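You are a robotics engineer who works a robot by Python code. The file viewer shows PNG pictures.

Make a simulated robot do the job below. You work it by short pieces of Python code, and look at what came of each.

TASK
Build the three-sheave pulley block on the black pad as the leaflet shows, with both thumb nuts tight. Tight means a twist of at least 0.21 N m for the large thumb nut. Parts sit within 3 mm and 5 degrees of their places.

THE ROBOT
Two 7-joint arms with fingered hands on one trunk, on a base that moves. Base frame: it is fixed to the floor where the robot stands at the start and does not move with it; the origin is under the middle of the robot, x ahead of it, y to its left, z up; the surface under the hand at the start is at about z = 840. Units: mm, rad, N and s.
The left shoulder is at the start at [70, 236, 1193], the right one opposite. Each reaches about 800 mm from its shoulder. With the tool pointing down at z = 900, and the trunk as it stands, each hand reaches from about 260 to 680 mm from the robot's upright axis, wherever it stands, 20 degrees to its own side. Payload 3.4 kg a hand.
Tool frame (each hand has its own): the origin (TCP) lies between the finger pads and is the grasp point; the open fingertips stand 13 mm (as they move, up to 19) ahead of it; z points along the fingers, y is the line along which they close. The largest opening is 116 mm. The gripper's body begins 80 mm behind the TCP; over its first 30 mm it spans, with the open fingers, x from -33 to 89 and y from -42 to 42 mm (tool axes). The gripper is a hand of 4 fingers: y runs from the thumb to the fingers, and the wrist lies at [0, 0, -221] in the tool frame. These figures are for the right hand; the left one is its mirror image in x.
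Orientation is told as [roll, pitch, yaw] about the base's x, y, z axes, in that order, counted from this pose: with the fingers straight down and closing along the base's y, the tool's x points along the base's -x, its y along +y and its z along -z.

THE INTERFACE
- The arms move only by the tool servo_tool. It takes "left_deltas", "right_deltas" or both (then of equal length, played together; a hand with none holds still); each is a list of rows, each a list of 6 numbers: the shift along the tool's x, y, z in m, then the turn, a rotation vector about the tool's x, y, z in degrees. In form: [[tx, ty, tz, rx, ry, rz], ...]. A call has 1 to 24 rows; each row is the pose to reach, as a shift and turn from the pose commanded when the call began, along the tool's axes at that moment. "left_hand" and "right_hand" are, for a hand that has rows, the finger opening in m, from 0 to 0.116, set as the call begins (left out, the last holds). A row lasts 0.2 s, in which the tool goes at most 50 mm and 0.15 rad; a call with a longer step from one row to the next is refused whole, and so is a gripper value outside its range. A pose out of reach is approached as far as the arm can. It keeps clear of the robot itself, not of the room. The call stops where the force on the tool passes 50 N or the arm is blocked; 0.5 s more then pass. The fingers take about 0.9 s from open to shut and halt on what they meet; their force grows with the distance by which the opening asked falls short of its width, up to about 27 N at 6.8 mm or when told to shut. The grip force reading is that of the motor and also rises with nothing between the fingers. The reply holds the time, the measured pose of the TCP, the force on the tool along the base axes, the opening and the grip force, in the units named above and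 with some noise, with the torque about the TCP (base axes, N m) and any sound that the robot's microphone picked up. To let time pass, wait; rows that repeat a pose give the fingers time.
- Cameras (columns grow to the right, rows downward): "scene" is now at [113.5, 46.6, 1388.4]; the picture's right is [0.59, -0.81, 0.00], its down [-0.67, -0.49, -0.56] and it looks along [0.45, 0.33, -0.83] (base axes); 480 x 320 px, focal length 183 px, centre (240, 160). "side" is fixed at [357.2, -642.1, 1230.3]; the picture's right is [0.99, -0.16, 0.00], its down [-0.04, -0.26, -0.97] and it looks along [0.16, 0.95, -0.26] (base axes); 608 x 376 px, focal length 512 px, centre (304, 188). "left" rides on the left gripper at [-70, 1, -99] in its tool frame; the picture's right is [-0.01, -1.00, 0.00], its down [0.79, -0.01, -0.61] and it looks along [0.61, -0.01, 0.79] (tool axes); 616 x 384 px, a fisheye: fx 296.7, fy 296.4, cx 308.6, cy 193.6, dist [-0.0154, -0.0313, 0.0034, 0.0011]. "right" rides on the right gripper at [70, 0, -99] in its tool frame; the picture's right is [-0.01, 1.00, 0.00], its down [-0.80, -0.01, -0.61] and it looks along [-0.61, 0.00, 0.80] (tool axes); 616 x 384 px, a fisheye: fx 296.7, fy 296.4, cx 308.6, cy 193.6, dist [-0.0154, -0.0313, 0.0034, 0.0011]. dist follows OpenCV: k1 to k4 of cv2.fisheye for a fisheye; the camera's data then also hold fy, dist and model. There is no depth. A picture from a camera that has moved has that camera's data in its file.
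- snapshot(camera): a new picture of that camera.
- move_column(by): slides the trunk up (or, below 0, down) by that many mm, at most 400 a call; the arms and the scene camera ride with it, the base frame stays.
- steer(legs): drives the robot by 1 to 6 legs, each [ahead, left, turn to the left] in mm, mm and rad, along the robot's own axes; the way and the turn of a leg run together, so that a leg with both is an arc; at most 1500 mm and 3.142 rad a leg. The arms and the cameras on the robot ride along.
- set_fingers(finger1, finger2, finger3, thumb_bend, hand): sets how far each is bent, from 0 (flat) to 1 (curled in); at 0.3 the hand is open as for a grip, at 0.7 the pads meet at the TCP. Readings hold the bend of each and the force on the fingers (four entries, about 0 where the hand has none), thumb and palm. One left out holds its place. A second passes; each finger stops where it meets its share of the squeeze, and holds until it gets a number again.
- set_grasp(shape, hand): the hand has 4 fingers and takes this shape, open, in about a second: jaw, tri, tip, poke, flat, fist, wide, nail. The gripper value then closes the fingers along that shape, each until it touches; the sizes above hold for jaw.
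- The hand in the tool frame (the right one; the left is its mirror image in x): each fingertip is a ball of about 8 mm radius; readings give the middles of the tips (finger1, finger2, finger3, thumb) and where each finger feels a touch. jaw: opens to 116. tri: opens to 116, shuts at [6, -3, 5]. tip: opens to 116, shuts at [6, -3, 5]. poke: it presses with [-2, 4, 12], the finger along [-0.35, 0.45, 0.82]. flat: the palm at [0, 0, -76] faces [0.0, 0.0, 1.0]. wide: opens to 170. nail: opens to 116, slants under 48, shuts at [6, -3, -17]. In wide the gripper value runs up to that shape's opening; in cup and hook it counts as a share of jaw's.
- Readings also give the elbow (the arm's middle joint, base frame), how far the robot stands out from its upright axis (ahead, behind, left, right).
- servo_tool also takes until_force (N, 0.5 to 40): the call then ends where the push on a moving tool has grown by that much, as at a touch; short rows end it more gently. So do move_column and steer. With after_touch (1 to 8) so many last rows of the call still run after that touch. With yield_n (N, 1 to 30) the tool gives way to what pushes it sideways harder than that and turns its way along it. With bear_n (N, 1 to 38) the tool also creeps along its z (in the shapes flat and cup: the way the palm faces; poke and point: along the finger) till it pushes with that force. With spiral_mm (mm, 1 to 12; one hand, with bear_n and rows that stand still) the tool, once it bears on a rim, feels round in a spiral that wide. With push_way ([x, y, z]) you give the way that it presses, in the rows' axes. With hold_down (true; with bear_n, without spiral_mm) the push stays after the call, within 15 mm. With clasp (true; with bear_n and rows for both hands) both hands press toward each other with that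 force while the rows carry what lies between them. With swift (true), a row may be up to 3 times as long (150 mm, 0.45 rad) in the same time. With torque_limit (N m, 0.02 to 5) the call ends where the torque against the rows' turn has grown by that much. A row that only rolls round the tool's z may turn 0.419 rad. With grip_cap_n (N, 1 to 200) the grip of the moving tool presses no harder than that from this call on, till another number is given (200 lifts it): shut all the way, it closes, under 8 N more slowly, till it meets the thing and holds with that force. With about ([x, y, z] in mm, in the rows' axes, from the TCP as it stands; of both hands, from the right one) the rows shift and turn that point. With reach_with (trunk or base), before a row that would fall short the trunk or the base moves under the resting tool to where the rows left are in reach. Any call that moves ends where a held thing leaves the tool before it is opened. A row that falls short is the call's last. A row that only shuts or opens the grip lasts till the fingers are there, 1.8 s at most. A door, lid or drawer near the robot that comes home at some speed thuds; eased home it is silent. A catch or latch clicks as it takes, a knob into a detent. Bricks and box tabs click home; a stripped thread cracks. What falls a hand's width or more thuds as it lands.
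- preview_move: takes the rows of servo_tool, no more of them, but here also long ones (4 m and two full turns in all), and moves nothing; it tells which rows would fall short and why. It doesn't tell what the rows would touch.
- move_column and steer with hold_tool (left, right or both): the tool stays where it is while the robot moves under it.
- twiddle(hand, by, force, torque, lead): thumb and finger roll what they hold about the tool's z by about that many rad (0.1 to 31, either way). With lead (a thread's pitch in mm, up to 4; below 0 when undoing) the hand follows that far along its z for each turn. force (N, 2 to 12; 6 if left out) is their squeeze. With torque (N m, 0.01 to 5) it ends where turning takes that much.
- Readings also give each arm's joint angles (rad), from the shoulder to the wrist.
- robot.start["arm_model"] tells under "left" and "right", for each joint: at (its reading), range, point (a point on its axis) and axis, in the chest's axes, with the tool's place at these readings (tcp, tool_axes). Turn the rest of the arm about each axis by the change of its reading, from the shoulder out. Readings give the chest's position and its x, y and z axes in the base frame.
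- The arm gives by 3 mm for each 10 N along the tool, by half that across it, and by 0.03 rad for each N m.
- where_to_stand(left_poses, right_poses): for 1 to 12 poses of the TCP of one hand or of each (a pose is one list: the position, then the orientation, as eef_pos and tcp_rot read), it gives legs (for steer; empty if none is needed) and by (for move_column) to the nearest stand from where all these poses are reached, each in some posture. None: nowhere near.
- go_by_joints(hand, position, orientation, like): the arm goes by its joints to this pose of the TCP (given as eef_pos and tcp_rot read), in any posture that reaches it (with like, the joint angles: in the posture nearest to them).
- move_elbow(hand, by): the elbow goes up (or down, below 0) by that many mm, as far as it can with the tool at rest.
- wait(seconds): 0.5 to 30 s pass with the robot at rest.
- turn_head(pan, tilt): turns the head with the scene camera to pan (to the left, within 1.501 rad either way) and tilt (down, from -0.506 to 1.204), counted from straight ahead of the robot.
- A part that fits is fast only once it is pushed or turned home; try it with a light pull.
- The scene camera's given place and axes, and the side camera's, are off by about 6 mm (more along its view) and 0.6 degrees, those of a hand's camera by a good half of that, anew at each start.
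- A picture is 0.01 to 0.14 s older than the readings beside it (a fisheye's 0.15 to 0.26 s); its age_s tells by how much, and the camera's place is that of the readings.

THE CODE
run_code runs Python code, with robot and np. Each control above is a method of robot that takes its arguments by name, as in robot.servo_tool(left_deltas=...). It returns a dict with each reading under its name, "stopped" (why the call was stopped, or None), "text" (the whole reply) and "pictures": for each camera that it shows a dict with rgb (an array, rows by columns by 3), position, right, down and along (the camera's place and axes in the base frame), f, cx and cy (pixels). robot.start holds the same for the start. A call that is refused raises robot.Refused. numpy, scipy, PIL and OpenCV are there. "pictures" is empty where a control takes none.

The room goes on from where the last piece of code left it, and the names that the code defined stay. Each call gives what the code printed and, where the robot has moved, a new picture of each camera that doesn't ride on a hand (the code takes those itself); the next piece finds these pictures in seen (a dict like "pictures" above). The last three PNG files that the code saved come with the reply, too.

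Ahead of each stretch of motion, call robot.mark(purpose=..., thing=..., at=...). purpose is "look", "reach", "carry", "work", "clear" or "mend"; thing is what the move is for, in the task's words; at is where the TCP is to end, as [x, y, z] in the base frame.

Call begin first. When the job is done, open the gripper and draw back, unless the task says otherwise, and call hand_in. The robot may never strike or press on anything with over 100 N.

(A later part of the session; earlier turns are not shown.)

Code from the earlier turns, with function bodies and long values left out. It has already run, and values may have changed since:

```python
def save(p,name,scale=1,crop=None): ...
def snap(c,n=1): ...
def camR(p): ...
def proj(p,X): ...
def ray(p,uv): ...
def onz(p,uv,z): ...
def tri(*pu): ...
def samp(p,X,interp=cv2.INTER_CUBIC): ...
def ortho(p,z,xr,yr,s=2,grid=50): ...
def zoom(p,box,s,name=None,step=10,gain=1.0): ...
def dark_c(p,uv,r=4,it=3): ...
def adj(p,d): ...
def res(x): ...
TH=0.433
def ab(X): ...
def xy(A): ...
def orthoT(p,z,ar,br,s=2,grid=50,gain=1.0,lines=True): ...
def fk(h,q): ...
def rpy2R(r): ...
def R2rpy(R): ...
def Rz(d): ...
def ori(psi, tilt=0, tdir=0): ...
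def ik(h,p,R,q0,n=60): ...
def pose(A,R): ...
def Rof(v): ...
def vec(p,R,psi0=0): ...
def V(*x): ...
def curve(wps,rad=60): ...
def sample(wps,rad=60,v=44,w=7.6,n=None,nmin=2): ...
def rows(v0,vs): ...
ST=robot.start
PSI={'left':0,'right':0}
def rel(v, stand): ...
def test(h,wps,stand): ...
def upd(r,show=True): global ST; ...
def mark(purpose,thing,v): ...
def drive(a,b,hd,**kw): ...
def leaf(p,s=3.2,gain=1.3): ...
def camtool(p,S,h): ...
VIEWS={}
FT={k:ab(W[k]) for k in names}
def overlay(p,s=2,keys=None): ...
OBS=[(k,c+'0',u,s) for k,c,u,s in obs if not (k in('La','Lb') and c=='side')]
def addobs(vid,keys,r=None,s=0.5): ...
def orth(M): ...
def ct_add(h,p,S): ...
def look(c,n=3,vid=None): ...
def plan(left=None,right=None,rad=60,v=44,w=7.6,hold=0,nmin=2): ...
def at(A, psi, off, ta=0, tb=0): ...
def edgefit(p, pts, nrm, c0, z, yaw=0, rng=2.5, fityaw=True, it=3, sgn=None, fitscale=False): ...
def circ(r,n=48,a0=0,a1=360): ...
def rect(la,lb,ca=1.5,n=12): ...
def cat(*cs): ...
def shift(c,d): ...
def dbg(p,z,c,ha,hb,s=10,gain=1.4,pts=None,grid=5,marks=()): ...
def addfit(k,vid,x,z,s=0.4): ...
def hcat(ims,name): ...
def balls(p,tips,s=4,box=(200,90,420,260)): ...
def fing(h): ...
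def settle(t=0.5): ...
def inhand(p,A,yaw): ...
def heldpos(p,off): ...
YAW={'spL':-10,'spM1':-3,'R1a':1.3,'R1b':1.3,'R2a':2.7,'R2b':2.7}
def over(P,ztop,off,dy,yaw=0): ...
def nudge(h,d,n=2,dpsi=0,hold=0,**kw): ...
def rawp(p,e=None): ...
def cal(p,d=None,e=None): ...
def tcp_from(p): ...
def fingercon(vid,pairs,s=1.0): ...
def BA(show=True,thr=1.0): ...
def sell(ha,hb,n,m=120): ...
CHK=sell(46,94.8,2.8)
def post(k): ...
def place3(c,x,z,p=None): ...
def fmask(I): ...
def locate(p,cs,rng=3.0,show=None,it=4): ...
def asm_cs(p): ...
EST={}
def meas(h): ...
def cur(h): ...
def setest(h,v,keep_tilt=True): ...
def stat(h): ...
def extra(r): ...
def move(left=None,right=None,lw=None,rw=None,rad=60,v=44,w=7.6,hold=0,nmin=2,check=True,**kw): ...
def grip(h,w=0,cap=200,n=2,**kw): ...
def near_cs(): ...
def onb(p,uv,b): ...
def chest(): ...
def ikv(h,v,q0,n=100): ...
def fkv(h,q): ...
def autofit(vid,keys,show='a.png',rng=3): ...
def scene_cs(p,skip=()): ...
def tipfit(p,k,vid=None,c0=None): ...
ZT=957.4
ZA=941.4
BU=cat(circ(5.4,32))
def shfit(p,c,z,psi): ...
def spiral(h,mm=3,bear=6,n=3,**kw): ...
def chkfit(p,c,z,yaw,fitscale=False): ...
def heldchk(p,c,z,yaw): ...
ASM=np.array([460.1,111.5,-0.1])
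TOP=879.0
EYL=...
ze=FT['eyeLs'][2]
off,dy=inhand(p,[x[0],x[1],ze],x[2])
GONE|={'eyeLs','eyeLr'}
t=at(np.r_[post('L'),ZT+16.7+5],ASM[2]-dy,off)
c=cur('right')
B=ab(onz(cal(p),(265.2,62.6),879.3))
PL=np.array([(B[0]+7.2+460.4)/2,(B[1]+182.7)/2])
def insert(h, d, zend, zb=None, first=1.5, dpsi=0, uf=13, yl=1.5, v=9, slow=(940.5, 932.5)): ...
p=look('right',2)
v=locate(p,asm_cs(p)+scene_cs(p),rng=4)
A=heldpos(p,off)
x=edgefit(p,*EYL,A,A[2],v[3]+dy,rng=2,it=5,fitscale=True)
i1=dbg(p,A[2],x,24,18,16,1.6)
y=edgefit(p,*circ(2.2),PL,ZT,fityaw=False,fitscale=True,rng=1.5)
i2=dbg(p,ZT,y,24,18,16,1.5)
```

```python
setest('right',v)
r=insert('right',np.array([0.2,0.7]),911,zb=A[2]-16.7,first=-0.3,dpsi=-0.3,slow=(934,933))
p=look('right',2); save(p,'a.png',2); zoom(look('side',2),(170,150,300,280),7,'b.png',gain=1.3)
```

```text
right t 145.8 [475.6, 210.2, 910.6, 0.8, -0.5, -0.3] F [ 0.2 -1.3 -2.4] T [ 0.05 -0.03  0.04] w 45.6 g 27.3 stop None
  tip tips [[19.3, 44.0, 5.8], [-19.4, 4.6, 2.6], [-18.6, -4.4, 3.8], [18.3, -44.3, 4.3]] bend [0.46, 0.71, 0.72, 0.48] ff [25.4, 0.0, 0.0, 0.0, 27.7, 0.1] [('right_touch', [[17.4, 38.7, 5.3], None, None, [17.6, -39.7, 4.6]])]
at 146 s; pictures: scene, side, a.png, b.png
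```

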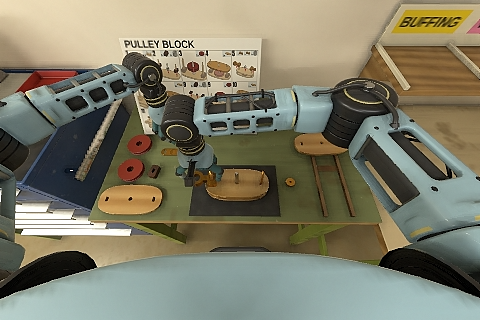

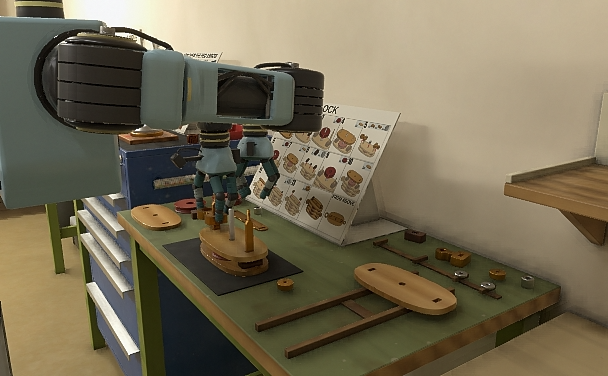

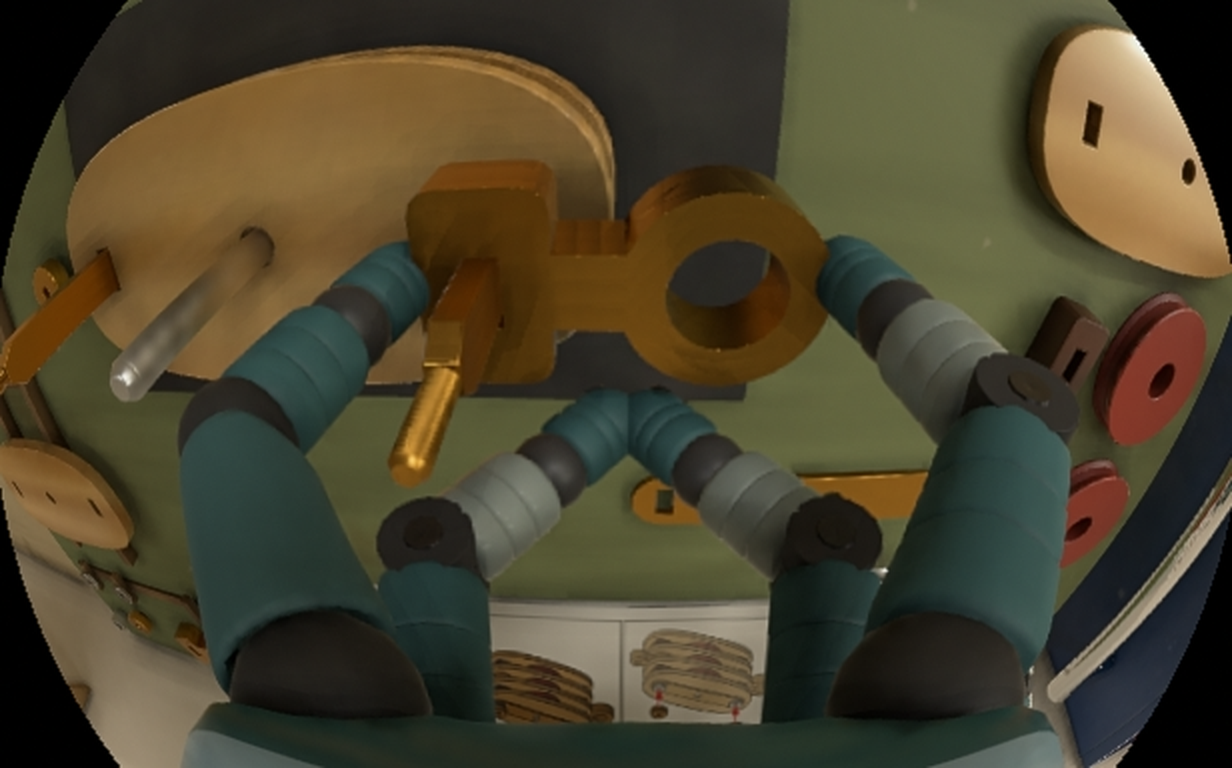

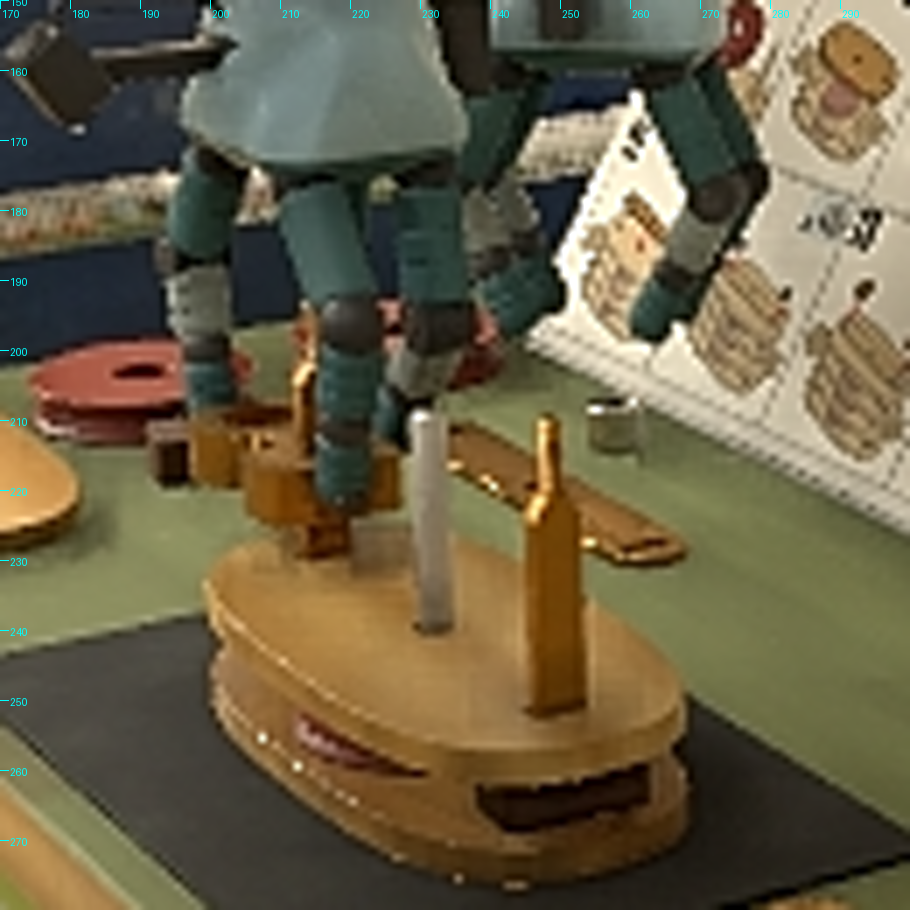

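```python
c=cur('right')
r=move(right=[c-V(0,0,15)],v=3,until_force=4,check=False); fing('right')
p=look('right',2); save(p,'a.png',2); zoom(look('side',2),(170,150,300,280),7,'b.png',gain=1.3)
```

```text
right t 147.4 [475.6, 211.7, 897.4, 0.9, -0.5, -0.5] F [ 0.2 -1.2  0.1] T [-0.02  0.01  0.01] w 45.4 g 26.9 stop None
  tip tips [[19.5, 43.0, 4.9], [-19.4, 4.6, 2.6], [-18.6, -4.4, 3.8], [18.3, -44.3, 4.3]] bend [0.46, 0.71, 0.72, 0.48] ff [24.9, 0.0, 0.1, 0.0, 27.5, 0.1] [('right_touch', [[16.8, 38.6, 5.3], None, None, [18.0, -40.4, 3.5]])]
at 147 s; pictures: scene, side, a.png, b.png
```

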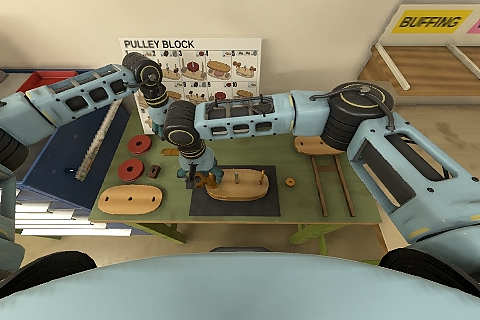

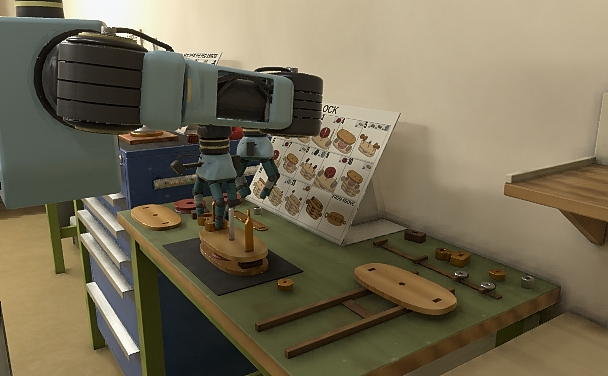

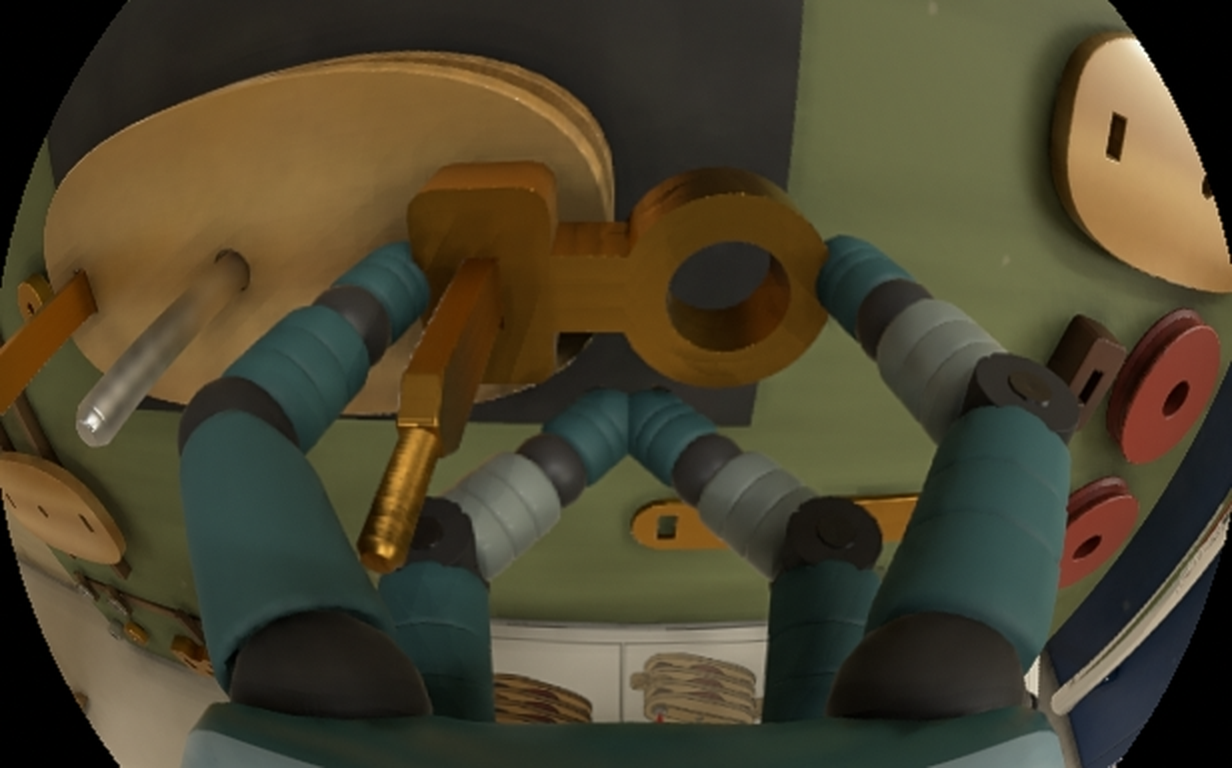

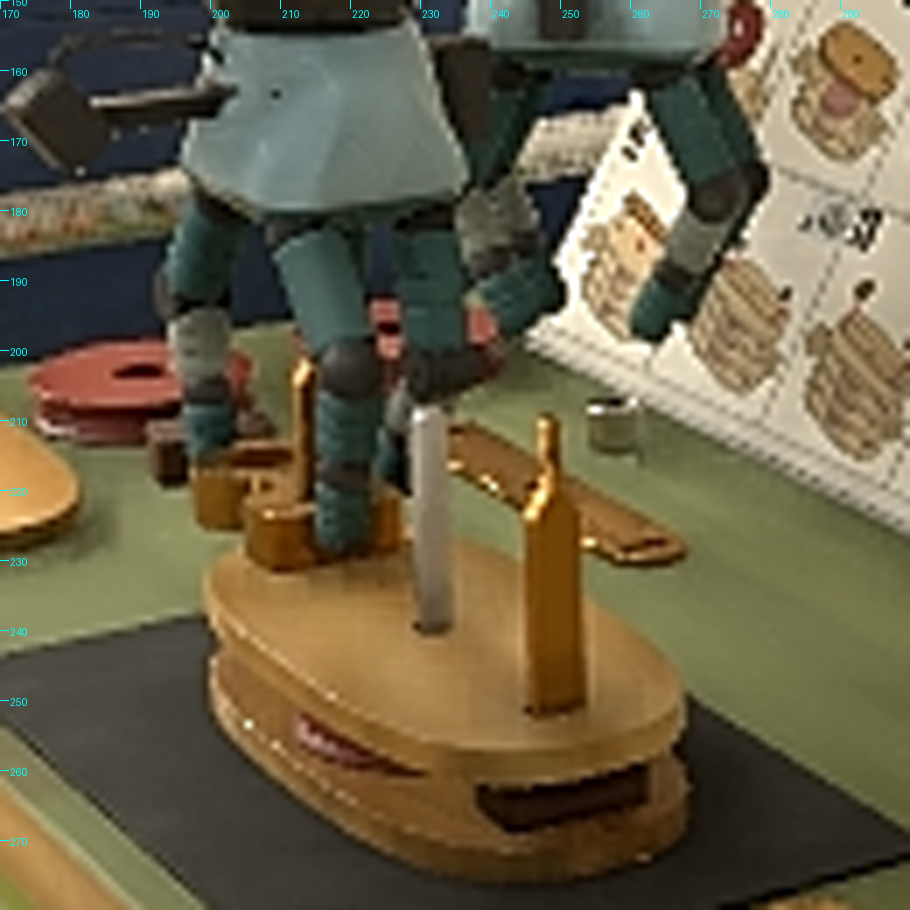

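```python
setest('right',meas('right'))
mark('clear','large eye',cur('right'))
r=grip('right',92,n=2)
pl=look('left',3); vl=locate(pl,scene_cs(pl),rng=4); print(vl)
z=FT['buL2'][2]; x=edgefit(pl,*BU,FT['buL2'],z,fityaw=False,fitscale=True); print(x,edgefit.dbg[1:])
setest('left',vl)
g=at([x[0],x[1],850.2],45,[-19,0,4.5],-3.5,-3.5); print(g)
c=cur('right')
mark('reach','bush',g)
r=move(right=[V(c[0],c[1],1005,0),V(560,-20,995,-55),V(600,-150,960,-90)],left=[g+V(0,0,22),g],rad=[28,60][0],hold=1)
p=look('left',3); v=locate(p,scene_cs(p),rng=4,show='a.png'); print(v)
x=edgefit(p,*BU,x,z,fityaw=False,fitscale=True); print(x,inhand(p,[x[0],x[1],851],0)[0])
zoom(look('side',2),(170,170,300,290),7,'c.png',gain=1.3)
```

```text
right t 151.0 [474.7, 211.5, 895.9, 0.9, -0.6, -0.5] F [-0.1 -0.4  0.2] T [0.   0.   0.01] w 91.5 g 0.1 stop None
  tip tips [[19.0, 53.8, 5.2], [-19.8, 54.4, 4.9], [-19.1, -54.1, 5.4], [17.5, -53.3, 4.1]] bend [0.38, 0.38, 0.38, 0.39] ff [0.0, 0.0, 0.1, 0.0, 0.1, 0.0] []
  locate: e [-0.74  0.54 -0.12  0.01 -0.03 -0.06] inliers 105 / 141
[624.65 318.39 901.24  45.11  -3.2   -3.64]
[637.29 331.28   0.  ] (np.float64(0.02442456281684417), np.float64(0.01740302271650833))
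[624.18 318.17 856.32  45.    -3.5   -3.5 ]
left t 155.4 [624.3, 317.1, 856.6, 45.2, -3.4, -3.5] F [ 0.5 -0.8 -0.4] T [ 0.04  0.01 -0.02] w 31.1 g 0.2 stop None
right t 155.4 [597.7, -150.9, 959.8, -90.1, -0.3, -0.2] F [0.4 0.6 0.2] T [-0.    0.01 -0.02] w 91.5 g 0.0 stop None
  locate: e [-0.72 -1.44  0.08 -0.02 -0.01  0.02] inliers 77 / 106
[624.38 316.28 856.39  45.08  -3.23  -3.46]
[637.   331.09   0.  ] [-19.78   1.53   3.77]
at 155 s; pictures: scene, side, a.png, c.png
```

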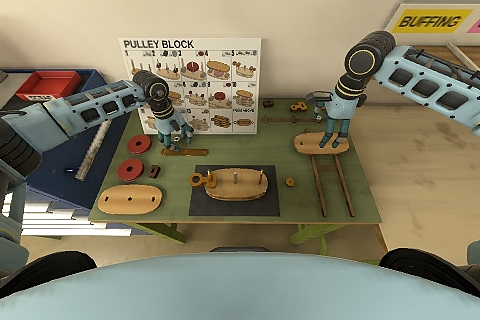

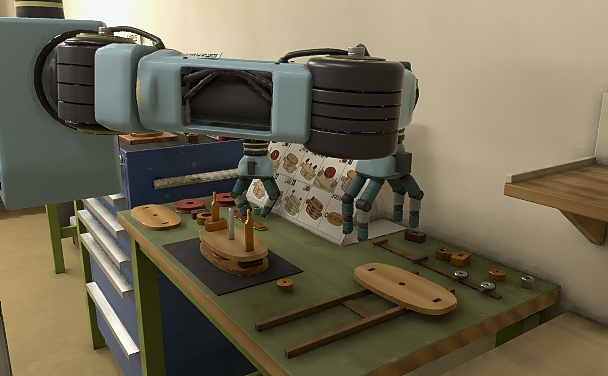

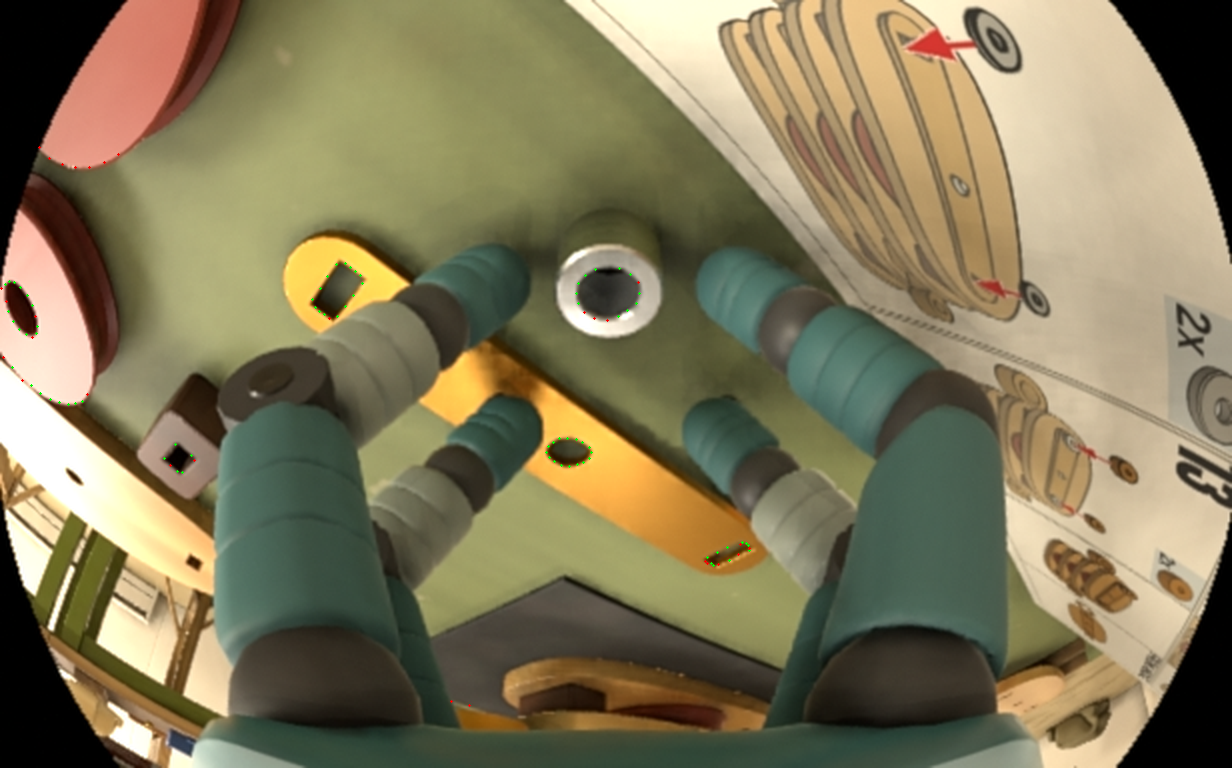

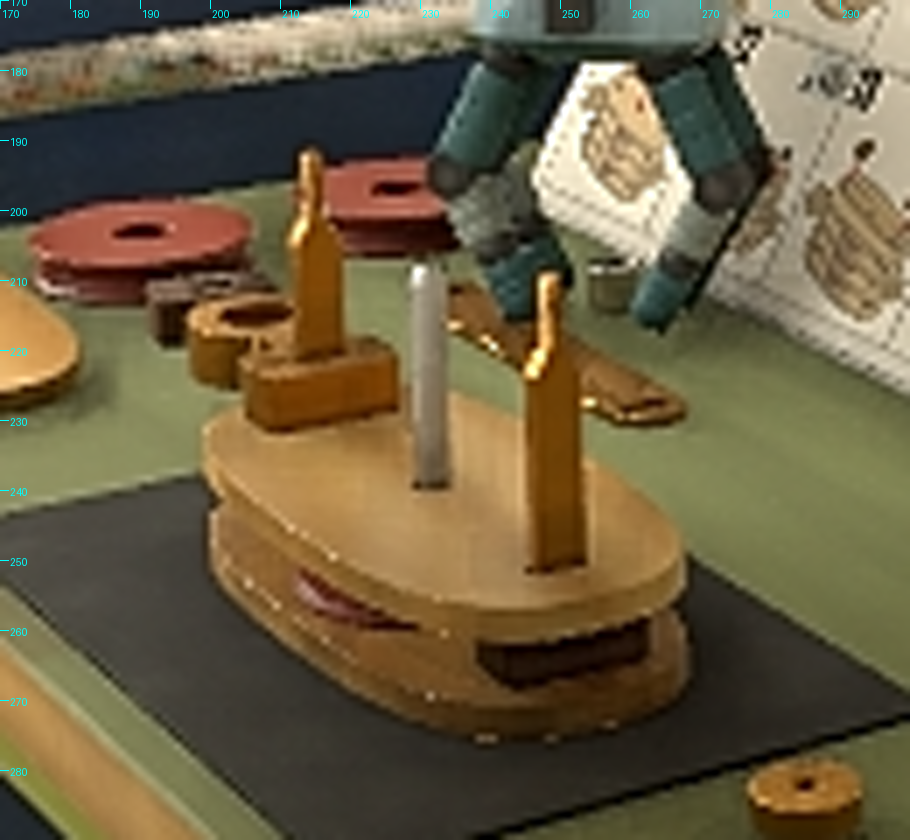

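```python
setest('left',v)
r=grip('left',0,cap=14,n=3)
settle(); stat('left'); fing('left')
p=look('left',3); v=locate(p,scene_cs(p,['buL2']),rng=4); print(v)
x=edgefit(p,*BU,x,z,fityaw=False,fitscale=True); print(x,edgefit.dbg[1:]); off,dy=inhand(p,[x[0],x[1],z],0); print(off)
assert ST['left_finger forces'][0]>8
setest('left',v); GONE.add('buL2')
t=at(np.r_[post('C'),ZA+15.8+5],45,off,-3.5,-3.5); print(t)
mark('carry','bush',t-V(0,0,66))
c=cur('left')
r=move(left=[V(c[0]-20,c[1]-15,985,45,-3.5,-3.5),V(t[0]+2,t[1]+2,988,45,-3.5,-3.5),t],rad=[70,18],hold=2); fing('left')
p=look('left',3); v=locate(p,scene_cs(p),rng=4,show='a.png'); print(v)
def asmfit(p,z=None):
    z=TOP if z is None else z
    k=((ab(cal(p)['position'])[:2]-(CHK[0]+ASM[:2]))*CHK[1]).sum(1)<3
    y=edgefit(p,CHK[0][k],CHK[1][k],ASM,z,ASM[2],rng=4,it=3); y=edgefit(p,CHK[0][k],CHK[1][k],y,z,y[2],rng=1.5,it=3); print('  cheek',y,np.round(edgefit.dbg[1],2)); return y
y=asmfit(p); dbg(p,TOP,y,60,110,5).save('c.png')
A=heldpos(p,off); x=edgefit(p,*BU,A,A[2],fityaw=False,fitscale=True); print(A,x,edgefit.dbg[1:],post('C'))
```

```text
left t 157.2 [624.4, 317.1, 856.5, 45.2, -3.4, -3.5] F [ 0.1 -0.1  0.3] T [ 0.02 -0.01  0.04] w 9.8 g 13.1 stop None
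  tip tips [[-19.6, 15.5, 5.0], [18.9, 4.7, 4.7], [19.1, -4.7, 3.5], [-18.2, -14.1, 3.1]] bend [0.65, 0.71, 0.72, 0.65] ff [11.7, 0.0, 0.0, 0.1, 11.8, 0.1] [('left_touch', [[-18.4, 9.5, 3.7], None, None, [-18.4, -7.7, 3.8]])]
left t 157.7 [624.3, 317.1, 856.6, 45.2, -3.4, -3.5] F [-0.1 -0.  -0.1] T [-0.   -0.01 -0.04] w 9.7 g 14.2 stop None
  tip tips [[-19.6, 15.5, 5.0], [18.9, 4.7, 4.7], [19.1, -4.7, 3.5], [-18.2, -14.1, 3.1]] bend [0.65, 0.71, 0.72, 0.65] ff [12.1, 0.0, 0.1, 0.0, 12.1, 0.1] [('left_touch', [[-18.3, 9.4, 4.3], None, None, [-18.9, -8.1, 4.6]])]
  locate: e [-0.97 -1.45  0.06 -0.03 -0.01 -0.01] inliers 42 / 64
[624.13 316.36 856.3   45.04  -3.23  -3.49]
[636.8  330.98   0.  ] (np.float64(0.10298178457330484), np.float64(0.3321921250076191))
[-19.28   1.36  -1.07]
[447.41  96.89 962.8   45.    -3.5   -3.5 ]
left t 161.2 [446.4, 97.8, 960.2, 45.2, -3.4, -3.5] F [ 0.3 -0.1 -0.4] T [-0.02  0.01  0.  ] w 9.7 g 14.0 stop None
  tip tips [[-19.6, 15.5, 5.0], [18.9, 4.7, 4.7], [19.1, -4.7, 3.5], [-18.2, -14.1, 3.1]] bend [0.65, 0.71, 0.72, 0.65] ff [12.1, 0.0, 0.0, 0.0, 12.1, 0.0] [('left_touch', [[-18.5, 10.1, 3.9], None, None, [-19.0, -8.6, 4.3]])]
  locate: e [-1.06 -0.62  0.29 -0.01  0.02  0.  ] inliers 45 / 56
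[445.96  97.09 960.21  45.11  -3.29  -3.51]
  cheek [460.18 114.88  -0.27] 0.19
[458.62 111.72 959.66] [458.89 111.39   0.  ] (np.float64(0.09600472472507468), np.float64(0.5559650409228105)) [460.1 111.5]
at 161 s; pictures: scene, side, a.png, c.png
```

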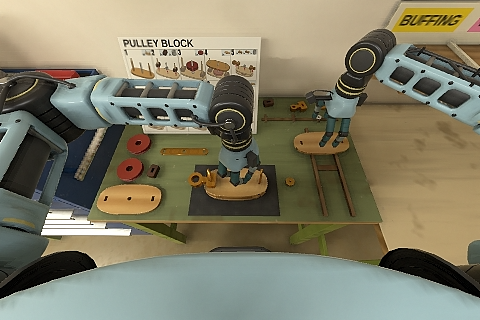

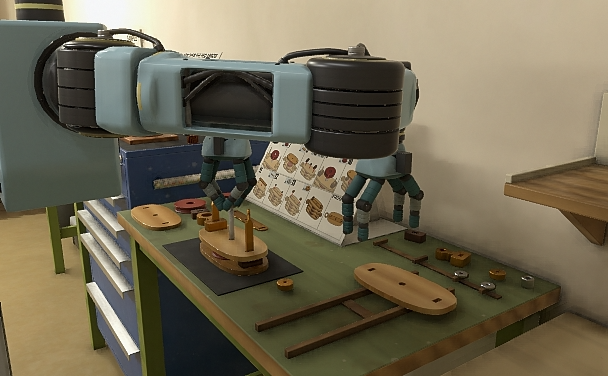

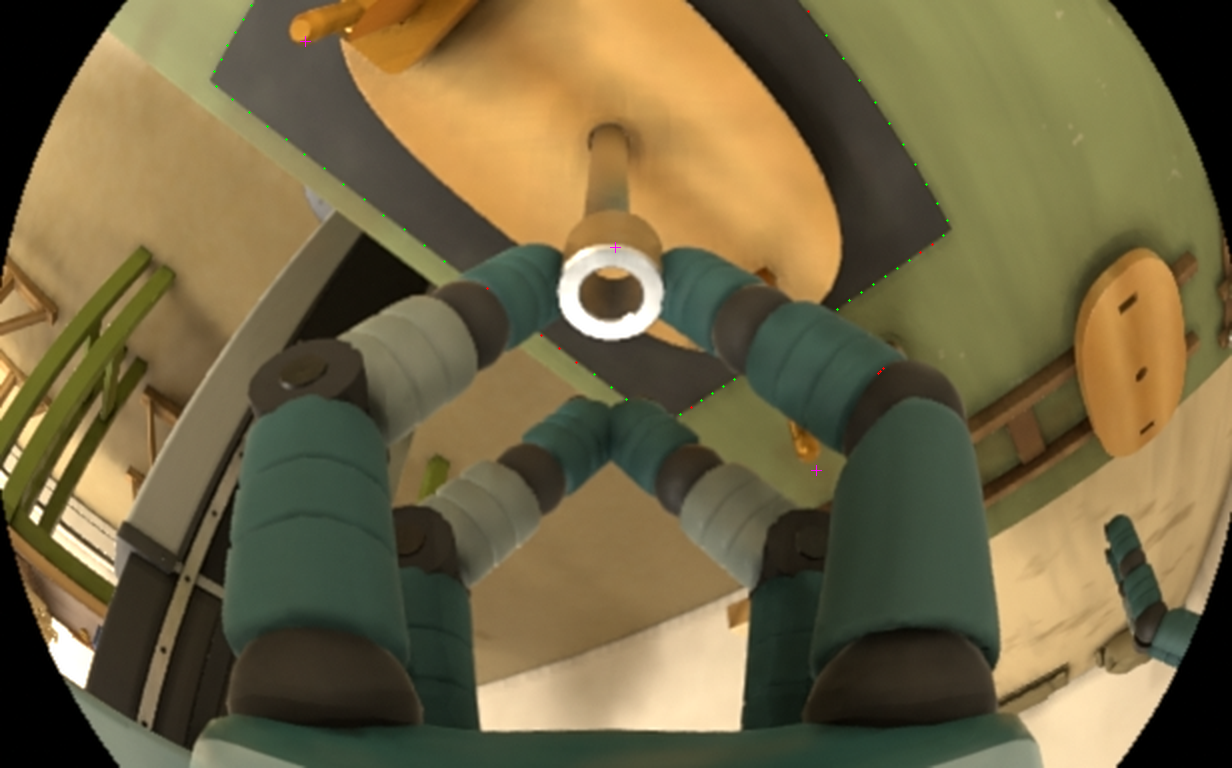

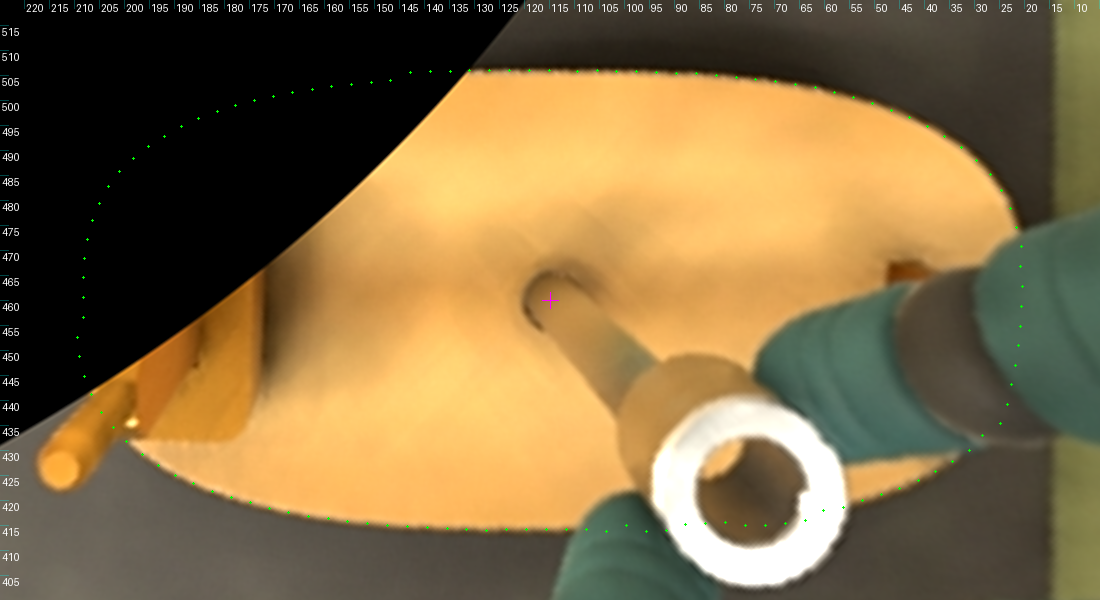

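```python
tl=edgefit(p,*circ(2.1,24),ab(onz(cal(p),(150.5,16.5),ZT)),ZT,fityaw=False,rng=1.2); print(tl, ab(onz(cal(p),(404,226.5),ZT)))
ASM=np.array([y[0],y[1],y[2]]); print(post('L'),post('R'))
assert np.linalg.norm(tl[:2]-post('L'))<2
setest('left',v)
r=insert('left',(post('C')+(tl[:2]-post('L'))/2)-x[:2],v[2]-(A[2]-15.8-879.3)-1,first=1,uf=8)
p=look('left',2); save(p,'a.png',2); zoom(look('side',2),(170,170,300,290),7,'b.png',gain=1.3)
```

```text
[460.29 185.25   0.  ] [460.92  45.35 957.4 ]
[460.51 185.78] [459.84  43.98]
left t 164.9 [447.9, 100.8, 895.8, 45.2, -3.2, -3.5] F [0.1 1.2 1.8] T [ 0.04 -0.02  0.01] w 9.7 g 13.9 stop None
  tip tips [[-19.6, 15.5, 5.0], [18.9, 4.7, 4.7], [19.1, -4.7, 3.5], [-18.2, -14.1, 3.1]] bend [0.65, 0.71, 0.72, 0.65] ff [12.5, 0.1, 0.1, 0.0, 12.2, 0.0] [('left_touch', [[-17.5, 10.3, 4.2], None, None, [-19.0, -9.9, 3.9]])]
at 165 s; pictures: scene, side, a.png, b.png
```

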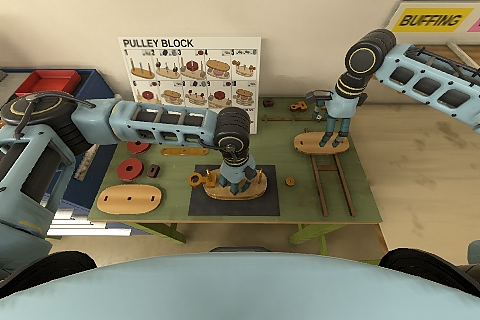

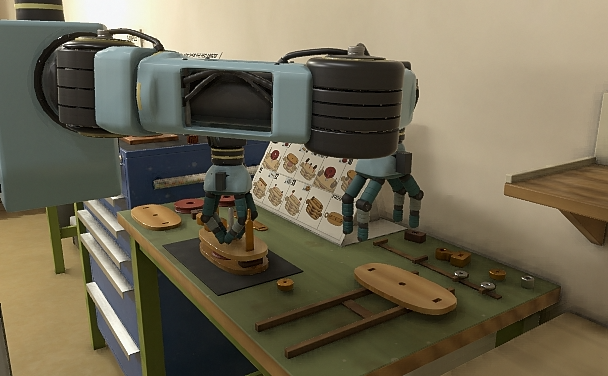

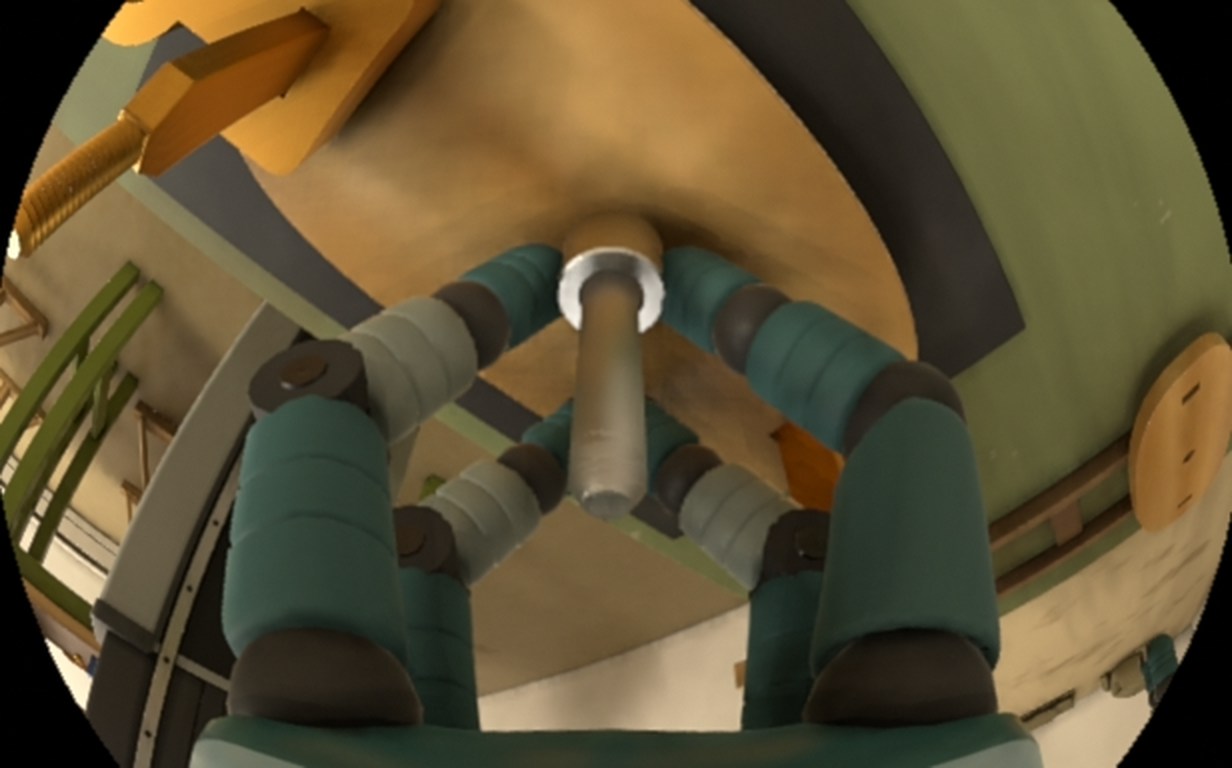

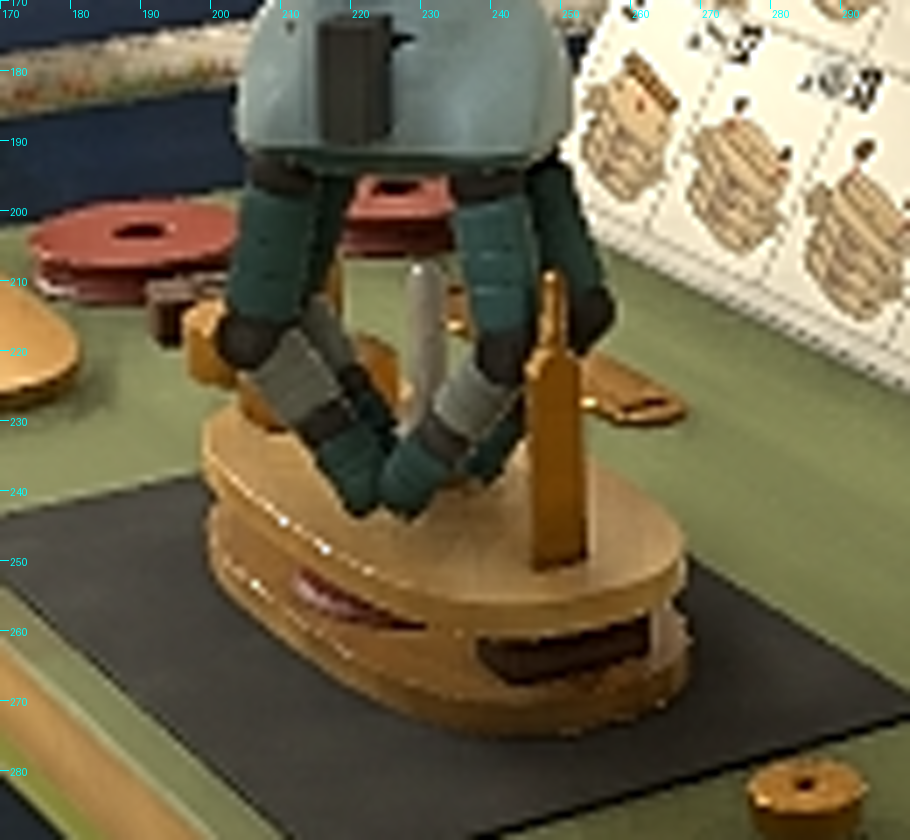

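```python
mark('clear','bush',cur('left'))
r=grip('left',31,n=2)
c=cur('left')
mark('reach','sheave',V(515,463,925))
r=move(left=[V(c[0],c[1],1005,45,-3,-3),V(535,380,990,32),V(553,433,925,29)],rad=30)
def stand(): 
    x,y,t=ST['robot x, y, heading']; return np.r_[ab([x,y,0])[:2],np.degrees(t-TH)]
def ride(s0,s1):
    for h in EST:
        v=EST[h]; M=Rz(s1[2]-s0[2])[:2,:2]; v[:2]=M@(v[:2]-s0[:2])+s1[:2]; v[3]+=s1[2]-s0[2]; v[4:]=M@v[4:]; PSI[h]=v[3]
s0=stand()
mark('reach','small eye',V(691,-96,960))
r=drive(168,38,14); extra(r); s1=stand(); print(s0,s1); ride(s0,s1)
settle()
for h in EST: print(cur(h)); stat(h)
pr=look('right',3); vr=locate(pr,scene_cs(pr),rng=5,show='a.png'); print(vr)
pl=look('left',3); vl=locate(pl,scene_cs(pl),rng=5,show='b.png'); print(vl)
```

```text
left t 166.7 [447.8, 101.1, 895.5, 45.2, -3.2, -3.5] F [ 0.1 -0.1  0.8] T [ 0.   -0.01  0.03] w 32.8 g 0.2 stop None
  tip tips [[-19.7, 25.4, 4.4], [18.9, 23.3, 4.6], [19.3, -23.1, 4.1], [-17.2, -22.9, 4.2]] bend [0.58, 0.6, 0.6, 0.59] ff [0.0, 0.0, 0.1, 0.0, 0.1, 0.0] []
left t 170.4 [555.0, 436.3, 925.1, 29.0, 0.1, -0.0] F [ 0.3 -0.1  0. ] T [ 0.   -0.01 -0.01] w 31.3 g 0.0 stop None
[118.95  98.37   0.92] [166.68  41.93  14.04]
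[691.03 -91.09 959.96 -76.88   0.     0.  ]
right t 172.9 [691.9, -95.1, 960.5, -77.0, -0.2, -0.3] F [ 0.3 -0.3  0.3] T [ 0.02  0.   -0.02] w 91.5 g 0.1 stop None
[513.74 467.27 925.03  42.12   0.     0.  ]
left t 172.9 [516.4, 466.0, 925.7, 42.1, 0.2, 0.1] F [ 0.1 -0.2  0. ] T [-0.02  0.01  0.  ] w 31.3 g 0.1 stop None
  locate: e [-0.54  1.34  0.23  0.02  0.03 -0.02] inliers 80 / 104
[691.09 -93.35 961.05 -77.02  -0.22  -0.24]
  locate: e [ 0.33 -0.32 -0.89  0.01 -0.02  0.01] inliers 115 / 135
[517.12 465.57 924.6   42.12   0.17   0.07]
at 173 s; pictures: scene, side, a.png, b.png
```

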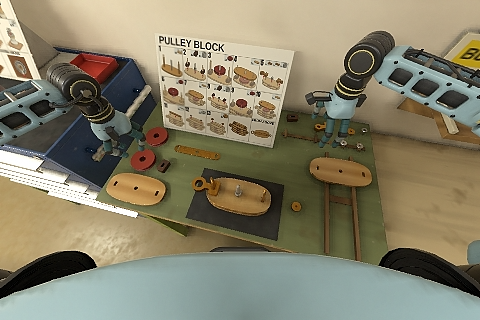

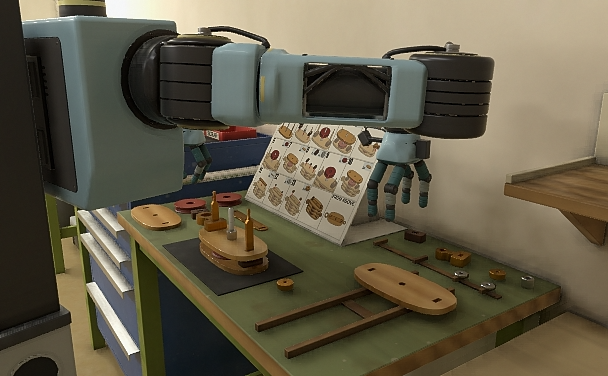

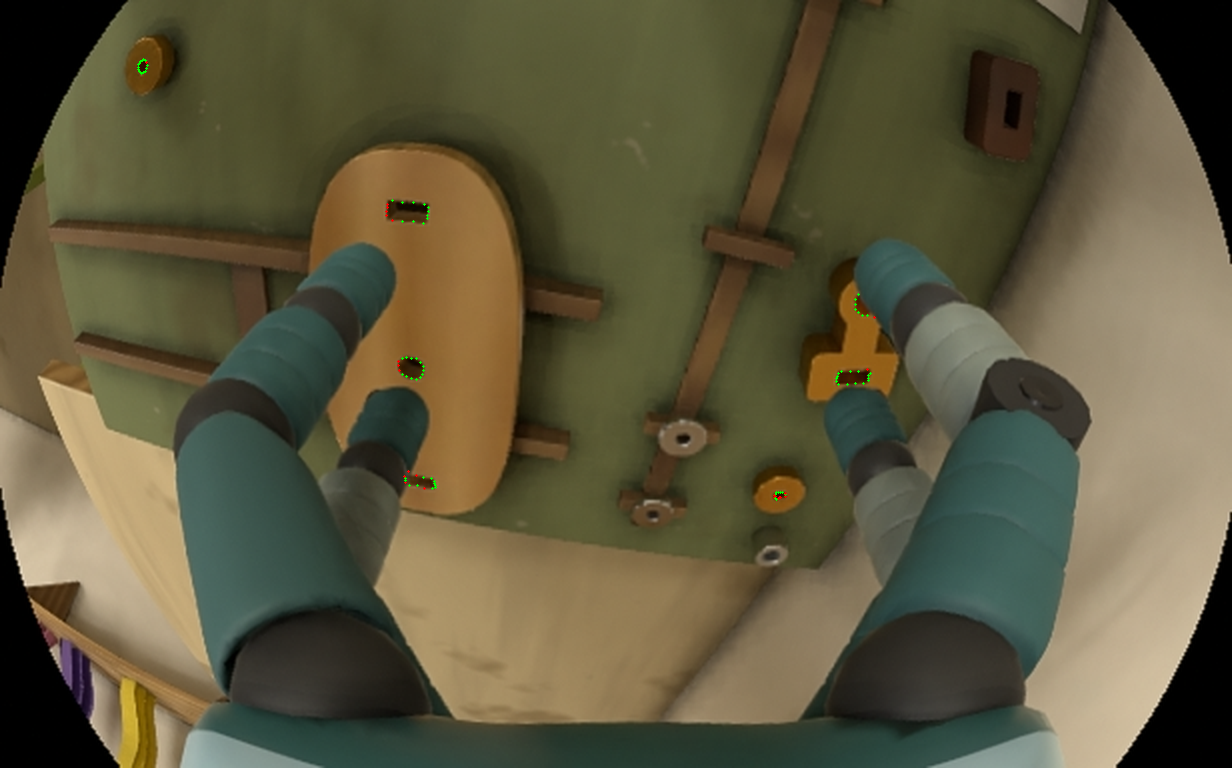

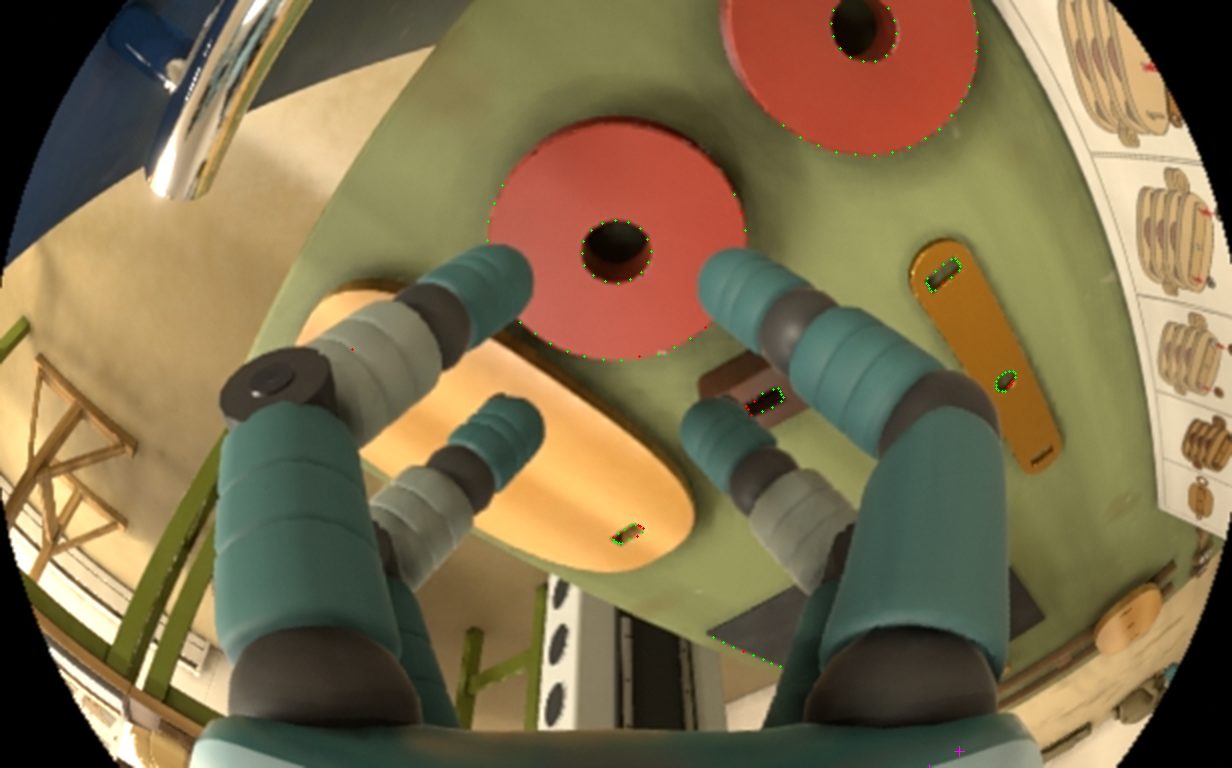

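```python
setest('left',vl); setest('right',vr)
VIEWS['right9']=pr; YAW['spF']=100
for k,u in dict(spF=(506.5,54.7),w1=(341.5,219.3),w2=(326.5,257),buF=(385.7,277.7),nutF=(390.3,247.7),eyeSs=(427,188.5)).items():
    OBS.append((k,'right9',np.array(u),0.5)); print(k,ab(onz(cal(pr),u,FT[k][2])),FT[k])
ims=autofit('right9',['R2a','R2c','R2b','nutN'])
BA(thr=1.3)
for k in ['spF','w1','w2','buF','nutF','eyeSs','eyeSr','R2c','tipL','shL1']: print(k,FT[k])
m=(FT['eyeSs']+FT['eyeSr'])/2; t=V(m[0],m[1],897,-76)
r=move(right=[t+V(-12,4,35),t],rw=54,rad=30,hold=2)
print(ST['right_joint angles'],ab(ST['right_elbow']))
p=look('right',3); v=locate(p,scene_cs(p),rng=4,show='a.png'); print(v)
ze=FT['eyeSs'][2]; orthoT(cal(p),ze,(765,840),(-175,-85),10,5,1.4).save('b.png')
```

```text
spF [825.4  -12.89 856.36] [824.63 -12.73 856.36]
w1 [ 742.02 -200.88  855.21] [ 742.43 -201.12  855.21]
w2 [ 742.04 -255.74  855.21] [ 742.07 -256.12  855.21]
buF [ 819.43 -278.59  855.76] [ 819.06 -278.65  855.76]
nutF [ 804.46 -230.25  853.69] [ 803.54 -230.87  853.69]
eyeSs [ 806.38 -148.74  856.7 ] [ 805.98 -149.03  856.7 ]
right9 R2a [-0.6 -0. ] [0.45 0.  ]
right9 R2c [-0.3 -0. ] [0.05 0.27]
right9 R2b [0.1 0. ] [0.35 0.  ]
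right9 nutN [ 0.4 -0.2] [0.13 0.18]
left [ 0.73 -1.83  2.51  0.41  0.01 -0.04] [0.42 0.4  0.52 0.1  0.08 0.07]
right [-0.08 -0.48  4.36 -0.04 -0.52 -0.07] [0.3  0.33 0.61 0.08 0.07 0.07]
scene [ 0.73 -2.   -5.66  0.5   0.2   0.54] [1.92 2.01 1.11 0.18 0.15 0.1 ]
side [-2.35 -3.94  3.41 -0.22 -0.01  0.07] [1.72 1.75 1.81 0.11 0.11 0.1 ]
  right5 [ 0.39 -1.05 -0.33 -0.1   0.04  0.  ]
  left2 [ 0.5  -0.02 -0.31  0.02 -0.02  0.01]
  right6 [-1.29  0.48 -0.97  0.02  0.05  0.  ]
  left3 [-0.65  0.99 -0.42 -0.02 -0.07 -0.07]
  right9 [-0.23  0.63 -0.02  0.01  0.02 -0.02]
rms 0.5063494539428394 []
spF [825.47 -13.49 856.43]
w1 [ 742.34 -201.54  855.28]
w2 [ 742.2  -256.51  855.27]
buF [ 819.48 -279.21  855.81]
nutF [ 804.64 -231.13  853.44]
eyeSs [ 806.44 -149.45  856.7 ]
eyeSr [ 796.54 -112.97  856.7 ]
R2c [ 618.19 -183.56  861.7 ]
tipL [458.11 184.48 957.5 ]
shL1 [515.09 463.   855.5 ]
right t 174.7 [802.0, -132.9, 896.4, -76.1, -0.3, -0.1] F [ 0.5 -0.2 -0. ] T [ 0.01 -0.03 -0.03] w 53.2 g 0.2 stop None
[1.386, 0.782, -1.51, 1.169, 1.477, -1.457, 0.391] [ 541.25 -288.86 1158.1 ]
  locate: e [-1.97  0.17  0.82  0.02  0.03 -0.01] inliers 79 / 106
[ 800.84 -132.28  897.03  -76.13   -0.19   -0.06]
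at 175 s; pictures: scene, side, a.png, b.png
```

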